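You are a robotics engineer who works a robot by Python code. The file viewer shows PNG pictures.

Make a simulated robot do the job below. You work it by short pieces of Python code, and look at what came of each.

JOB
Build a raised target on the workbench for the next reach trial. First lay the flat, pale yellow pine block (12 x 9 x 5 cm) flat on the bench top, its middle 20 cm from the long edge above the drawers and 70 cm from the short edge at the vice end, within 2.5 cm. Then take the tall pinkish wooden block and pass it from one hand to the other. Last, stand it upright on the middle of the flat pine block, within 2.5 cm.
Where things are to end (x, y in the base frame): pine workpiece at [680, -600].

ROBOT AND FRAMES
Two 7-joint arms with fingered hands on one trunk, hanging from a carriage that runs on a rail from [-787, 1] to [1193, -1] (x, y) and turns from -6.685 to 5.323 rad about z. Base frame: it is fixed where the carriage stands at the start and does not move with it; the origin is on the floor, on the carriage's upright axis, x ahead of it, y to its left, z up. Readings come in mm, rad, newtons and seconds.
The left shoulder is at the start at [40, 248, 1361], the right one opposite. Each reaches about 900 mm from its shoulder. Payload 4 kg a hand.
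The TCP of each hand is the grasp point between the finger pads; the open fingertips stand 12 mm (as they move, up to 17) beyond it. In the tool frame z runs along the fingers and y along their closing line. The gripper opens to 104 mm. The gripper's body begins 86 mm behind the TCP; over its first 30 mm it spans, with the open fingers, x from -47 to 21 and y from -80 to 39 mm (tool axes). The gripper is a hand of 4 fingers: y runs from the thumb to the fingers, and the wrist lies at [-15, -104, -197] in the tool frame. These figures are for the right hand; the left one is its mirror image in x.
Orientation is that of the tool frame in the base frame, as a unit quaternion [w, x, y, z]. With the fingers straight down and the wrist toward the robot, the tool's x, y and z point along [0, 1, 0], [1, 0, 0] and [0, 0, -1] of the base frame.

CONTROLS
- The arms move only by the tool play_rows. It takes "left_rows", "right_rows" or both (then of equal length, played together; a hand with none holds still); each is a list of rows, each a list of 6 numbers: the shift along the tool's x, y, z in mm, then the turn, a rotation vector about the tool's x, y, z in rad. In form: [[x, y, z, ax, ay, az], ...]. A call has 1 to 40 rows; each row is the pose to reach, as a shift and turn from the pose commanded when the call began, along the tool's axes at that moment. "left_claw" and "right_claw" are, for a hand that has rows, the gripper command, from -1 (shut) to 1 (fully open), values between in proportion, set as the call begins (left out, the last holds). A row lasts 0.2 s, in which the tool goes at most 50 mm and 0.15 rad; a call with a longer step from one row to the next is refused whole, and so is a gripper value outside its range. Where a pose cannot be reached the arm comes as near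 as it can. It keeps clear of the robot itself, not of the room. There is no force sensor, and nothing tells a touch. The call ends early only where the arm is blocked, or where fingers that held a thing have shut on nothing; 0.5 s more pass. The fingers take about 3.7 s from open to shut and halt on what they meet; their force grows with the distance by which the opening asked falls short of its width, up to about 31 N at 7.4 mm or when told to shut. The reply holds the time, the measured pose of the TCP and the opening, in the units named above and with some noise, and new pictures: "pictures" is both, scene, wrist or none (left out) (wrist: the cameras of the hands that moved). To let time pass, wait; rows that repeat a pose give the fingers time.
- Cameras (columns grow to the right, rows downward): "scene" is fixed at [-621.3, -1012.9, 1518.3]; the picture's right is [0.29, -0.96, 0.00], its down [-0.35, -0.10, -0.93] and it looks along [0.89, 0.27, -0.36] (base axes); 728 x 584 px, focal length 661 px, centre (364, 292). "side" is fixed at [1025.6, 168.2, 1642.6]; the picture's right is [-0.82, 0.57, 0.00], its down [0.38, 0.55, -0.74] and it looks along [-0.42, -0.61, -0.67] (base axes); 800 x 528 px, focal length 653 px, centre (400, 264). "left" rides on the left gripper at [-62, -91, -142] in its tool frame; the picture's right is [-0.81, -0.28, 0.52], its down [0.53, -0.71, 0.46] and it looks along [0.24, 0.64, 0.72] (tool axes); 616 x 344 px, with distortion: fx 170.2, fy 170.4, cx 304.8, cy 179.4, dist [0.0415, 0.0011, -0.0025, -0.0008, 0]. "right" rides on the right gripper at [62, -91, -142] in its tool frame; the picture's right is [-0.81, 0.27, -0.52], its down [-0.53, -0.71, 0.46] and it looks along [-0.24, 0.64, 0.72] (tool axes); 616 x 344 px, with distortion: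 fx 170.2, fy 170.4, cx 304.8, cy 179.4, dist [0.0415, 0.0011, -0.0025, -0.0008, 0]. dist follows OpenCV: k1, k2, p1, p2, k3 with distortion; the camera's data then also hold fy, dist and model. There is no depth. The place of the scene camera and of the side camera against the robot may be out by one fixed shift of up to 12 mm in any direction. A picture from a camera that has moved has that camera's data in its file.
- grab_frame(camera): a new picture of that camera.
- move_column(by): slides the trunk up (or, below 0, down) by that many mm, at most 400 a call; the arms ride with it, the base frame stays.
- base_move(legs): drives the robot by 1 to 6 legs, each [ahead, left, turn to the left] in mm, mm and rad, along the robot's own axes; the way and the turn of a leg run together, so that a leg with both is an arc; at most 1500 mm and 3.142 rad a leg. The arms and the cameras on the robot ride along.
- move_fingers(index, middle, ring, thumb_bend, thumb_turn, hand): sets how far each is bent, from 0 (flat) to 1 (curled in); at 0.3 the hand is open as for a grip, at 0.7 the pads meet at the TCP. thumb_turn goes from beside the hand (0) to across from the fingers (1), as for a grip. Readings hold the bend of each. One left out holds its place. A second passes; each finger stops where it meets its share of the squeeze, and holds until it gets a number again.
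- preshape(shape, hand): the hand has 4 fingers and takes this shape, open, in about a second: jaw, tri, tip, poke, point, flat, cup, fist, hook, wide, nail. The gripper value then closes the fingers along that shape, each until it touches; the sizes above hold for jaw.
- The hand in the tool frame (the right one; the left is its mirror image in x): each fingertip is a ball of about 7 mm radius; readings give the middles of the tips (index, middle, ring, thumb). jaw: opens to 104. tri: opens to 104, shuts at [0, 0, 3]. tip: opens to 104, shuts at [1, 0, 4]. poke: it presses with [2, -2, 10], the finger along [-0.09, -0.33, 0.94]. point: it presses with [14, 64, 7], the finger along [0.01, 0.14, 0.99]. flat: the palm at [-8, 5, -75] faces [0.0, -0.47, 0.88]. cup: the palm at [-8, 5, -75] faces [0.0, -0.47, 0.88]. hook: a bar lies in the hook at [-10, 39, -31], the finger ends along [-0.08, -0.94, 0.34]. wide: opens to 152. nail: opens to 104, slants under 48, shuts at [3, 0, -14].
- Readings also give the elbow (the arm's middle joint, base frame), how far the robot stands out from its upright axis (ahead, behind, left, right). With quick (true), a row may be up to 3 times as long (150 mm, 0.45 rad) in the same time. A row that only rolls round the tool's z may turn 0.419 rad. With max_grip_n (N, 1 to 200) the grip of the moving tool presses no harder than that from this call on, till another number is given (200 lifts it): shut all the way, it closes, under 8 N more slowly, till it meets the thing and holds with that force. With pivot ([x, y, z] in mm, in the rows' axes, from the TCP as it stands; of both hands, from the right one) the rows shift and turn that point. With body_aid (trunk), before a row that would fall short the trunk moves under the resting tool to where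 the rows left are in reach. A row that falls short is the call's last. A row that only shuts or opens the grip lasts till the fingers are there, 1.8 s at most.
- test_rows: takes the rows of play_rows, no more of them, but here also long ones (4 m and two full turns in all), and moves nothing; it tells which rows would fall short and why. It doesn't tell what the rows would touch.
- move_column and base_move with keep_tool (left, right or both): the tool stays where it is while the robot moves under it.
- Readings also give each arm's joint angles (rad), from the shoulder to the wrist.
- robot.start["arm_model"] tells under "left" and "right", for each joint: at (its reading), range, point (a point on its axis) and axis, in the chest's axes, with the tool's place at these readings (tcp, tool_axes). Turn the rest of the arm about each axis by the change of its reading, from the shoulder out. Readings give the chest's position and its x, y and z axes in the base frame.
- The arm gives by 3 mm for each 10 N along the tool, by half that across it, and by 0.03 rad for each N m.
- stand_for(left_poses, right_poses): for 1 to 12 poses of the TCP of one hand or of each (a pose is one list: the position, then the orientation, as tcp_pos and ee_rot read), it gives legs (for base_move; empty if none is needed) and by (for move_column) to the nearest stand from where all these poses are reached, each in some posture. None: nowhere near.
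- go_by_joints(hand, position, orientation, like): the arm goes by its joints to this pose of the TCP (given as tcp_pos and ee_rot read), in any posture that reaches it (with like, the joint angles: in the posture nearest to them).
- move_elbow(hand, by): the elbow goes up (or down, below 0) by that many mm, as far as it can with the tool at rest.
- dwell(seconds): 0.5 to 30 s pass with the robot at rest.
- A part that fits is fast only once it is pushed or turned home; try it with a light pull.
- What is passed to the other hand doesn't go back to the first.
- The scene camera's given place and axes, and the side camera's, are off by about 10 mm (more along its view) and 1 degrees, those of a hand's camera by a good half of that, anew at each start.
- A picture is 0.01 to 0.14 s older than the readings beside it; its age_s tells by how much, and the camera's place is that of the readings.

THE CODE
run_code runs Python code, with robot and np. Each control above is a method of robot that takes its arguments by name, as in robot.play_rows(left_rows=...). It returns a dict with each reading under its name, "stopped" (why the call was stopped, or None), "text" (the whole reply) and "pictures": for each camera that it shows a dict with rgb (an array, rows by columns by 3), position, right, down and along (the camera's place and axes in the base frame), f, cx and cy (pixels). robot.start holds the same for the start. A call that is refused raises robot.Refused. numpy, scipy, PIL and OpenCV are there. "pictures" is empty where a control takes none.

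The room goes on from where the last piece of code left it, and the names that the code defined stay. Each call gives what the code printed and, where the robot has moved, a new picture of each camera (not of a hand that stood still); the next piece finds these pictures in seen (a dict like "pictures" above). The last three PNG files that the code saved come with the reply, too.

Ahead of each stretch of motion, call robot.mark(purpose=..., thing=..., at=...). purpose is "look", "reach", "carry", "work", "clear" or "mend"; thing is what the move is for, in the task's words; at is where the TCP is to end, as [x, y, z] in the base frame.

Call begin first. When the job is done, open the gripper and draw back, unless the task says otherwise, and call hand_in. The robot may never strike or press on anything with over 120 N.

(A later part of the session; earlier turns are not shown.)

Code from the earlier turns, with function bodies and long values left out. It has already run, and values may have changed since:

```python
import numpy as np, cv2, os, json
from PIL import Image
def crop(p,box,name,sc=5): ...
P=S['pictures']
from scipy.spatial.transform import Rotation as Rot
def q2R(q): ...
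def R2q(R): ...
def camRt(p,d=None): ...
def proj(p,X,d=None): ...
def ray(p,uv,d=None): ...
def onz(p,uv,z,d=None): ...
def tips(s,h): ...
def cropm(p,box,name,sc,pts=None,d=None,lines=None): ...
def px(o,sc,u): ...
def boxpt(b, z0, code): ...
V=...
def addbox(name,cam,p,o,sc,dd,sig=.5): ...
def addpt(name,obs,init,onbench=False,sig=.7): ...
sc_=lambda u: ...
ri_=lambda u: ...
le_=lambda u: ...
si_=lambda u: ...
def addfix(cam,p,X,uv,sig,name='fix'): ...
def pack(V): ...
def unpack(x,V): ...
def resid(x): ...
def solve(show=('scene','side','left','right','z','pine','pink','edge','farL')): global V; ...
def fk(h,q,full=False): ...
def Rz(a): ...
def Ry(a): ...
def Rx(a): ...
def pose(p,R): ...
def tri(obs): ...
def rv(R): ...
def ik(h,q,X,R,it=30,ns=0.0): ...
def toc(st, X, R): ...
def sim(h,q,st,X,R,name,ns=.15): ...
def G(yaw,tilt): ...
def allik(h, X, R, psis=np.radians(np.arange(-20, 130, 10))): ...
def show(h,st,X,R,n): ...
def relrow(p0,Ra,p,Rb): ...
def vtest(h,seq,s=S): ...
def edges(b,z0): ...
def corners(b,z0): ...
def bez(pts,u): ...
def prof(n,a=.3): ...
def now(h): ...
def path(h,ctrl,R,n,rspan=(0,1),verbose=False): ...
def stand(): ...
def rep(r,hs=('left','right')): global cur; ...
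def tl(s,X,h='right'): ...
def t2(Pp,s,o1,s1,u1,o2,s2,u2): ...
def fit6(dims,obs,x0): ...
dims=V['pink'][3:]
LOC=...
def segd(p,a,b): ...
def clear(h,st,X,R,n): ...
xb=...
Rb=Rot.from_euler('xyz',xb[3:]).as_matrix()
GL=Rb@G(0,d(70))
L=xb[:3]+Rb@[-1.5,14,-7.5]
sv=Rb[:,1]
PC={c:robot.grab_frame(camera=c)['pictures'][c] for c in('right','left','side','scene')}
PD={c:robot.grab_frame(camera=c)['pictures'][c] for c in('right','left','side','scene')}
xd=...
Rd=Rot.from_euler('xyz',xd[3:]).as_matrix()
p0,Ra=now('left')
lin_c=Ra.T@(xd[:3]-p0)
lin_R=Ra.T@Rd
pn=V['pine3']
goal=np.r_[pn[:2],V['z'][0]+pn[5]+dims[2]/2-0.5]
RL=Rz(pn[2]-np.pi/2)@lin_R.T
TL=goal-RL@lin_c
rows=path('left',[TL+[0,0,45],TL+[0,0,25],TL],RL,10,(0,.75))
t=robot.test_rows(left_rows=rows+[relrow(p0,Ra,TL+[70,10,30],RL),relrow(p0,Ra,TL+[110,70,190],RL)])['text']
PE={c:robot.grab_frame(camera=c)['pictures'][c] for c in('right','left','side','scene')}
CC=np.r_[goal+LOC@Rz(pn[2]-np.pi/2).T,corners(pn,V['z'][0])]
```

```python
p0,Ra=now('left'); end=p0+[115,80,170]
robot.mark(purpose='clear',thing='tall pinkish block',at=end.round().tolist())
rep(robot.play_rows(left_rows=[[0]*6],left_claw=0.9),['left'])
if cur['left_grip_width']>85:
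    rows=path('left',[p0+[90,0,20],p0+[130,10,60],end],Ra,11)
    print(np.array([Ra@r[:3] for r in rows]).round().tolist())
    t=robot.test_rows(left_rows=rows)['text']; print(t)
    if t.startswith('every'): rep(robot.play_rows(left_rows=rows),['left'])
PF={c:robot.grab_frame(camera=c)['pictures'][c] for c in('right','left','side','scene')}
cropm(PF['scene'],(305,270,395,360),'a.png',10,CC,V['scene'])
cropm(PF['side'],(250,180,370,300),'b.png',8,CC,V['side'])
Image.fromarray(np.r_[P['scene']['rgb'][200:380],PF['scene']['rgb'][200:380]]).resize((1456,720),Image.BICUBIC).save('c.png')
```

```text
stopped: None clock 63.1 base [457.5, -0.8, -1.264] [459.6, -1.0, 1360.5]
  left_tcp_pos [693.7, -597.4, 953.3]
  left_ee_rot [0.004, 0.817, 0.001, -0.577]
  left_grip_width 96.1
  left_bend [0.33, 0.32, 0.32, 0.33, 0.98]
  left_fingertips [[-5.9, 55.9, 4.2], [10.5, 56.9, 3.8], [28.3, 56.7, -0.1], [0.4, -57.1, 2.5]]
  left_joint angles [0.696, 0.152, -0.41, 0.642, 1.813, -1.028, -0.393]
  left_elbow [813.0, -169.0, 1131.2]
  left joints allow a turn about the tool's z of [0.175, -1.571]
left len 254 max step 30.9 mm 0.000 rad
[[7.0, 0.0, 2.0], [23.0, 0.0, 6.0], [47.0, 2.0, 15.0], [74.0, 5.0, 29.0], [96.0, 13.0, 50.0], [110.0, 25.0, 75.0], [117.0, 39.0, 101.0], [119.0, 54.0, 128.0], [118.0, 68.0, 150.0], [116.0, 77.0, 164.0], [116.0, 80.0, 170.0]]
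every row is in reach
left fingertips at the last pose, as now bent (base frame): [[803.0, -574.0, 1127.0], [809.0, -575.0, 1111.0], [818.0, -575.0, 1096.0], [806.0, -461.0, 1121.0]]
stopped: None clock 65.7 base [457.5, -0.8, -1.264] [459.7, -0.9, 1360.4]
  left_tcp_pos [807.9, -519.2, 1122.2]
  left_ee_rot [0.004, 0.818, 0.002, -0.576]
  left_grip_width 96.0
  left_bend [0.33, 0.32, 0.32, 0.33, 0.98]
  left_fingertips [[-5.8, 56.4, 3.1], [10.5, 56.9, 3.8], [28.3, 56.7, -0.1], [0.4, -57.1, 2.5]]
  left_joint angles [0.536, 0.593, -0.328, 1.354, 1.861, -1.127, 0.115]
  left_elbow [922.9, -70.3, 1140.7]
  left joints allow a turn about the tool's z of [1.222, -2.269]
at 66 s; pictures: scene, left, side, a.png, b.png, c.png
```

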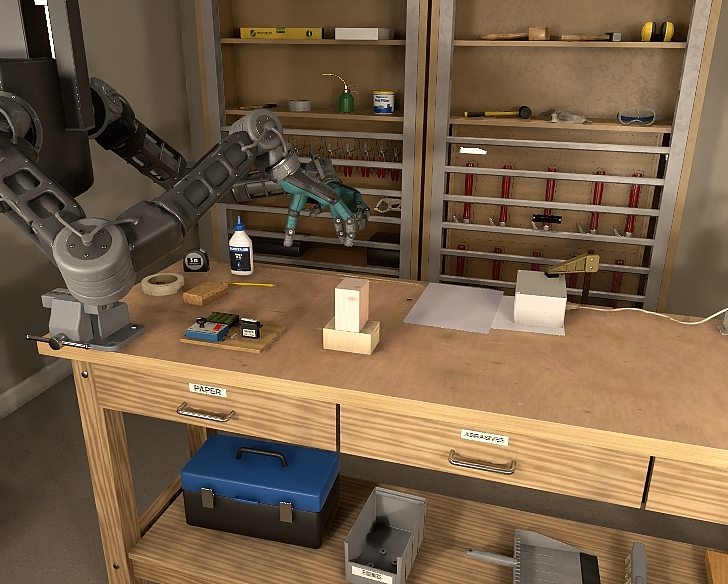

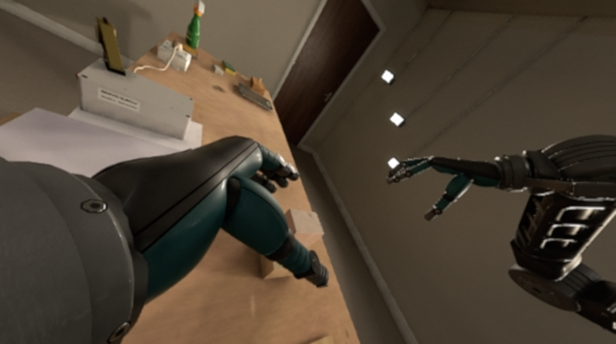

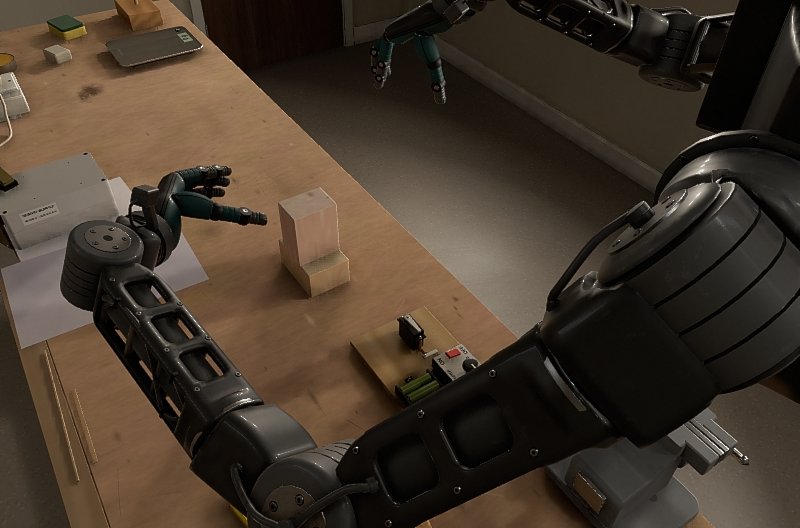

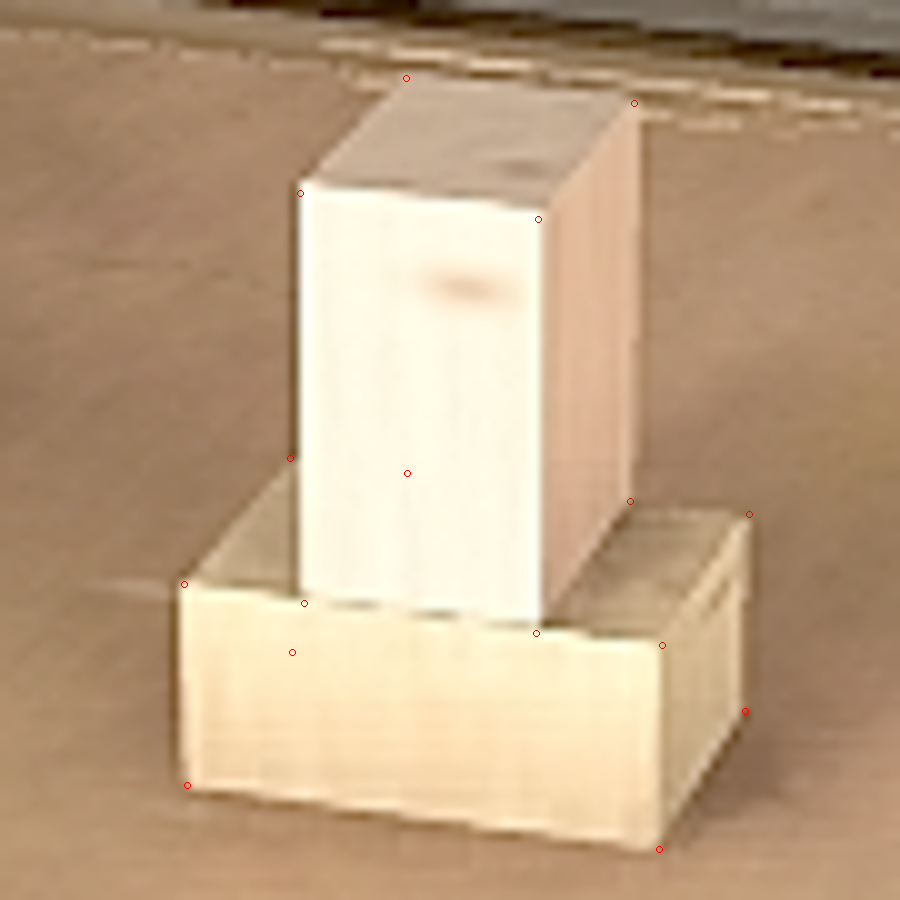

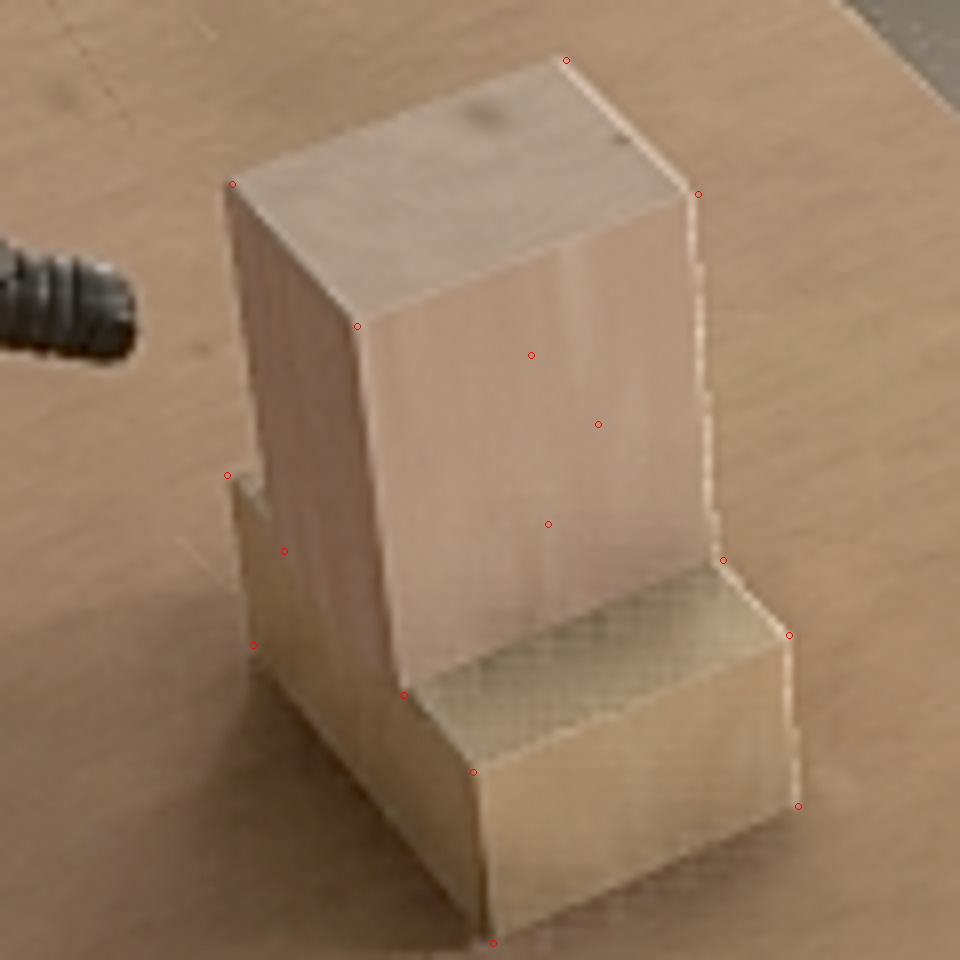

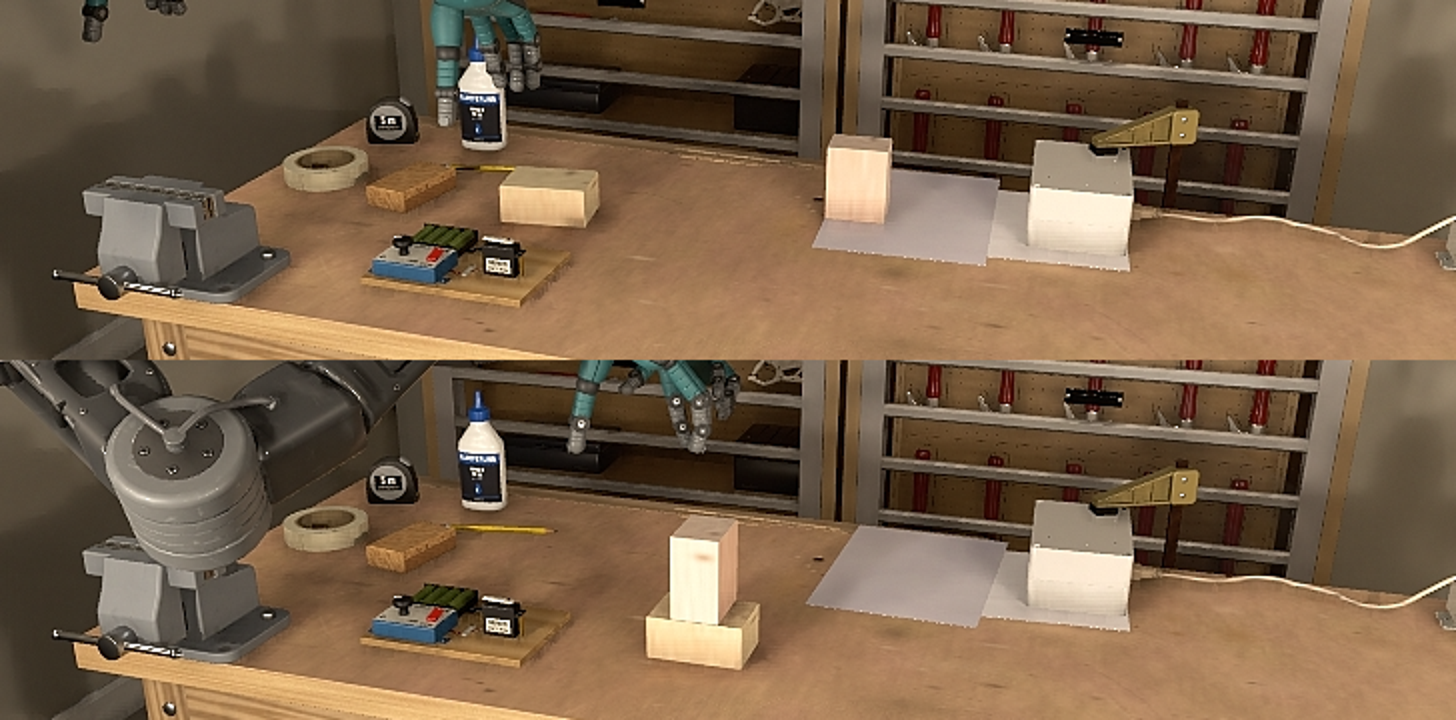

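Request:
hand_in()

```text
Handed in.
```

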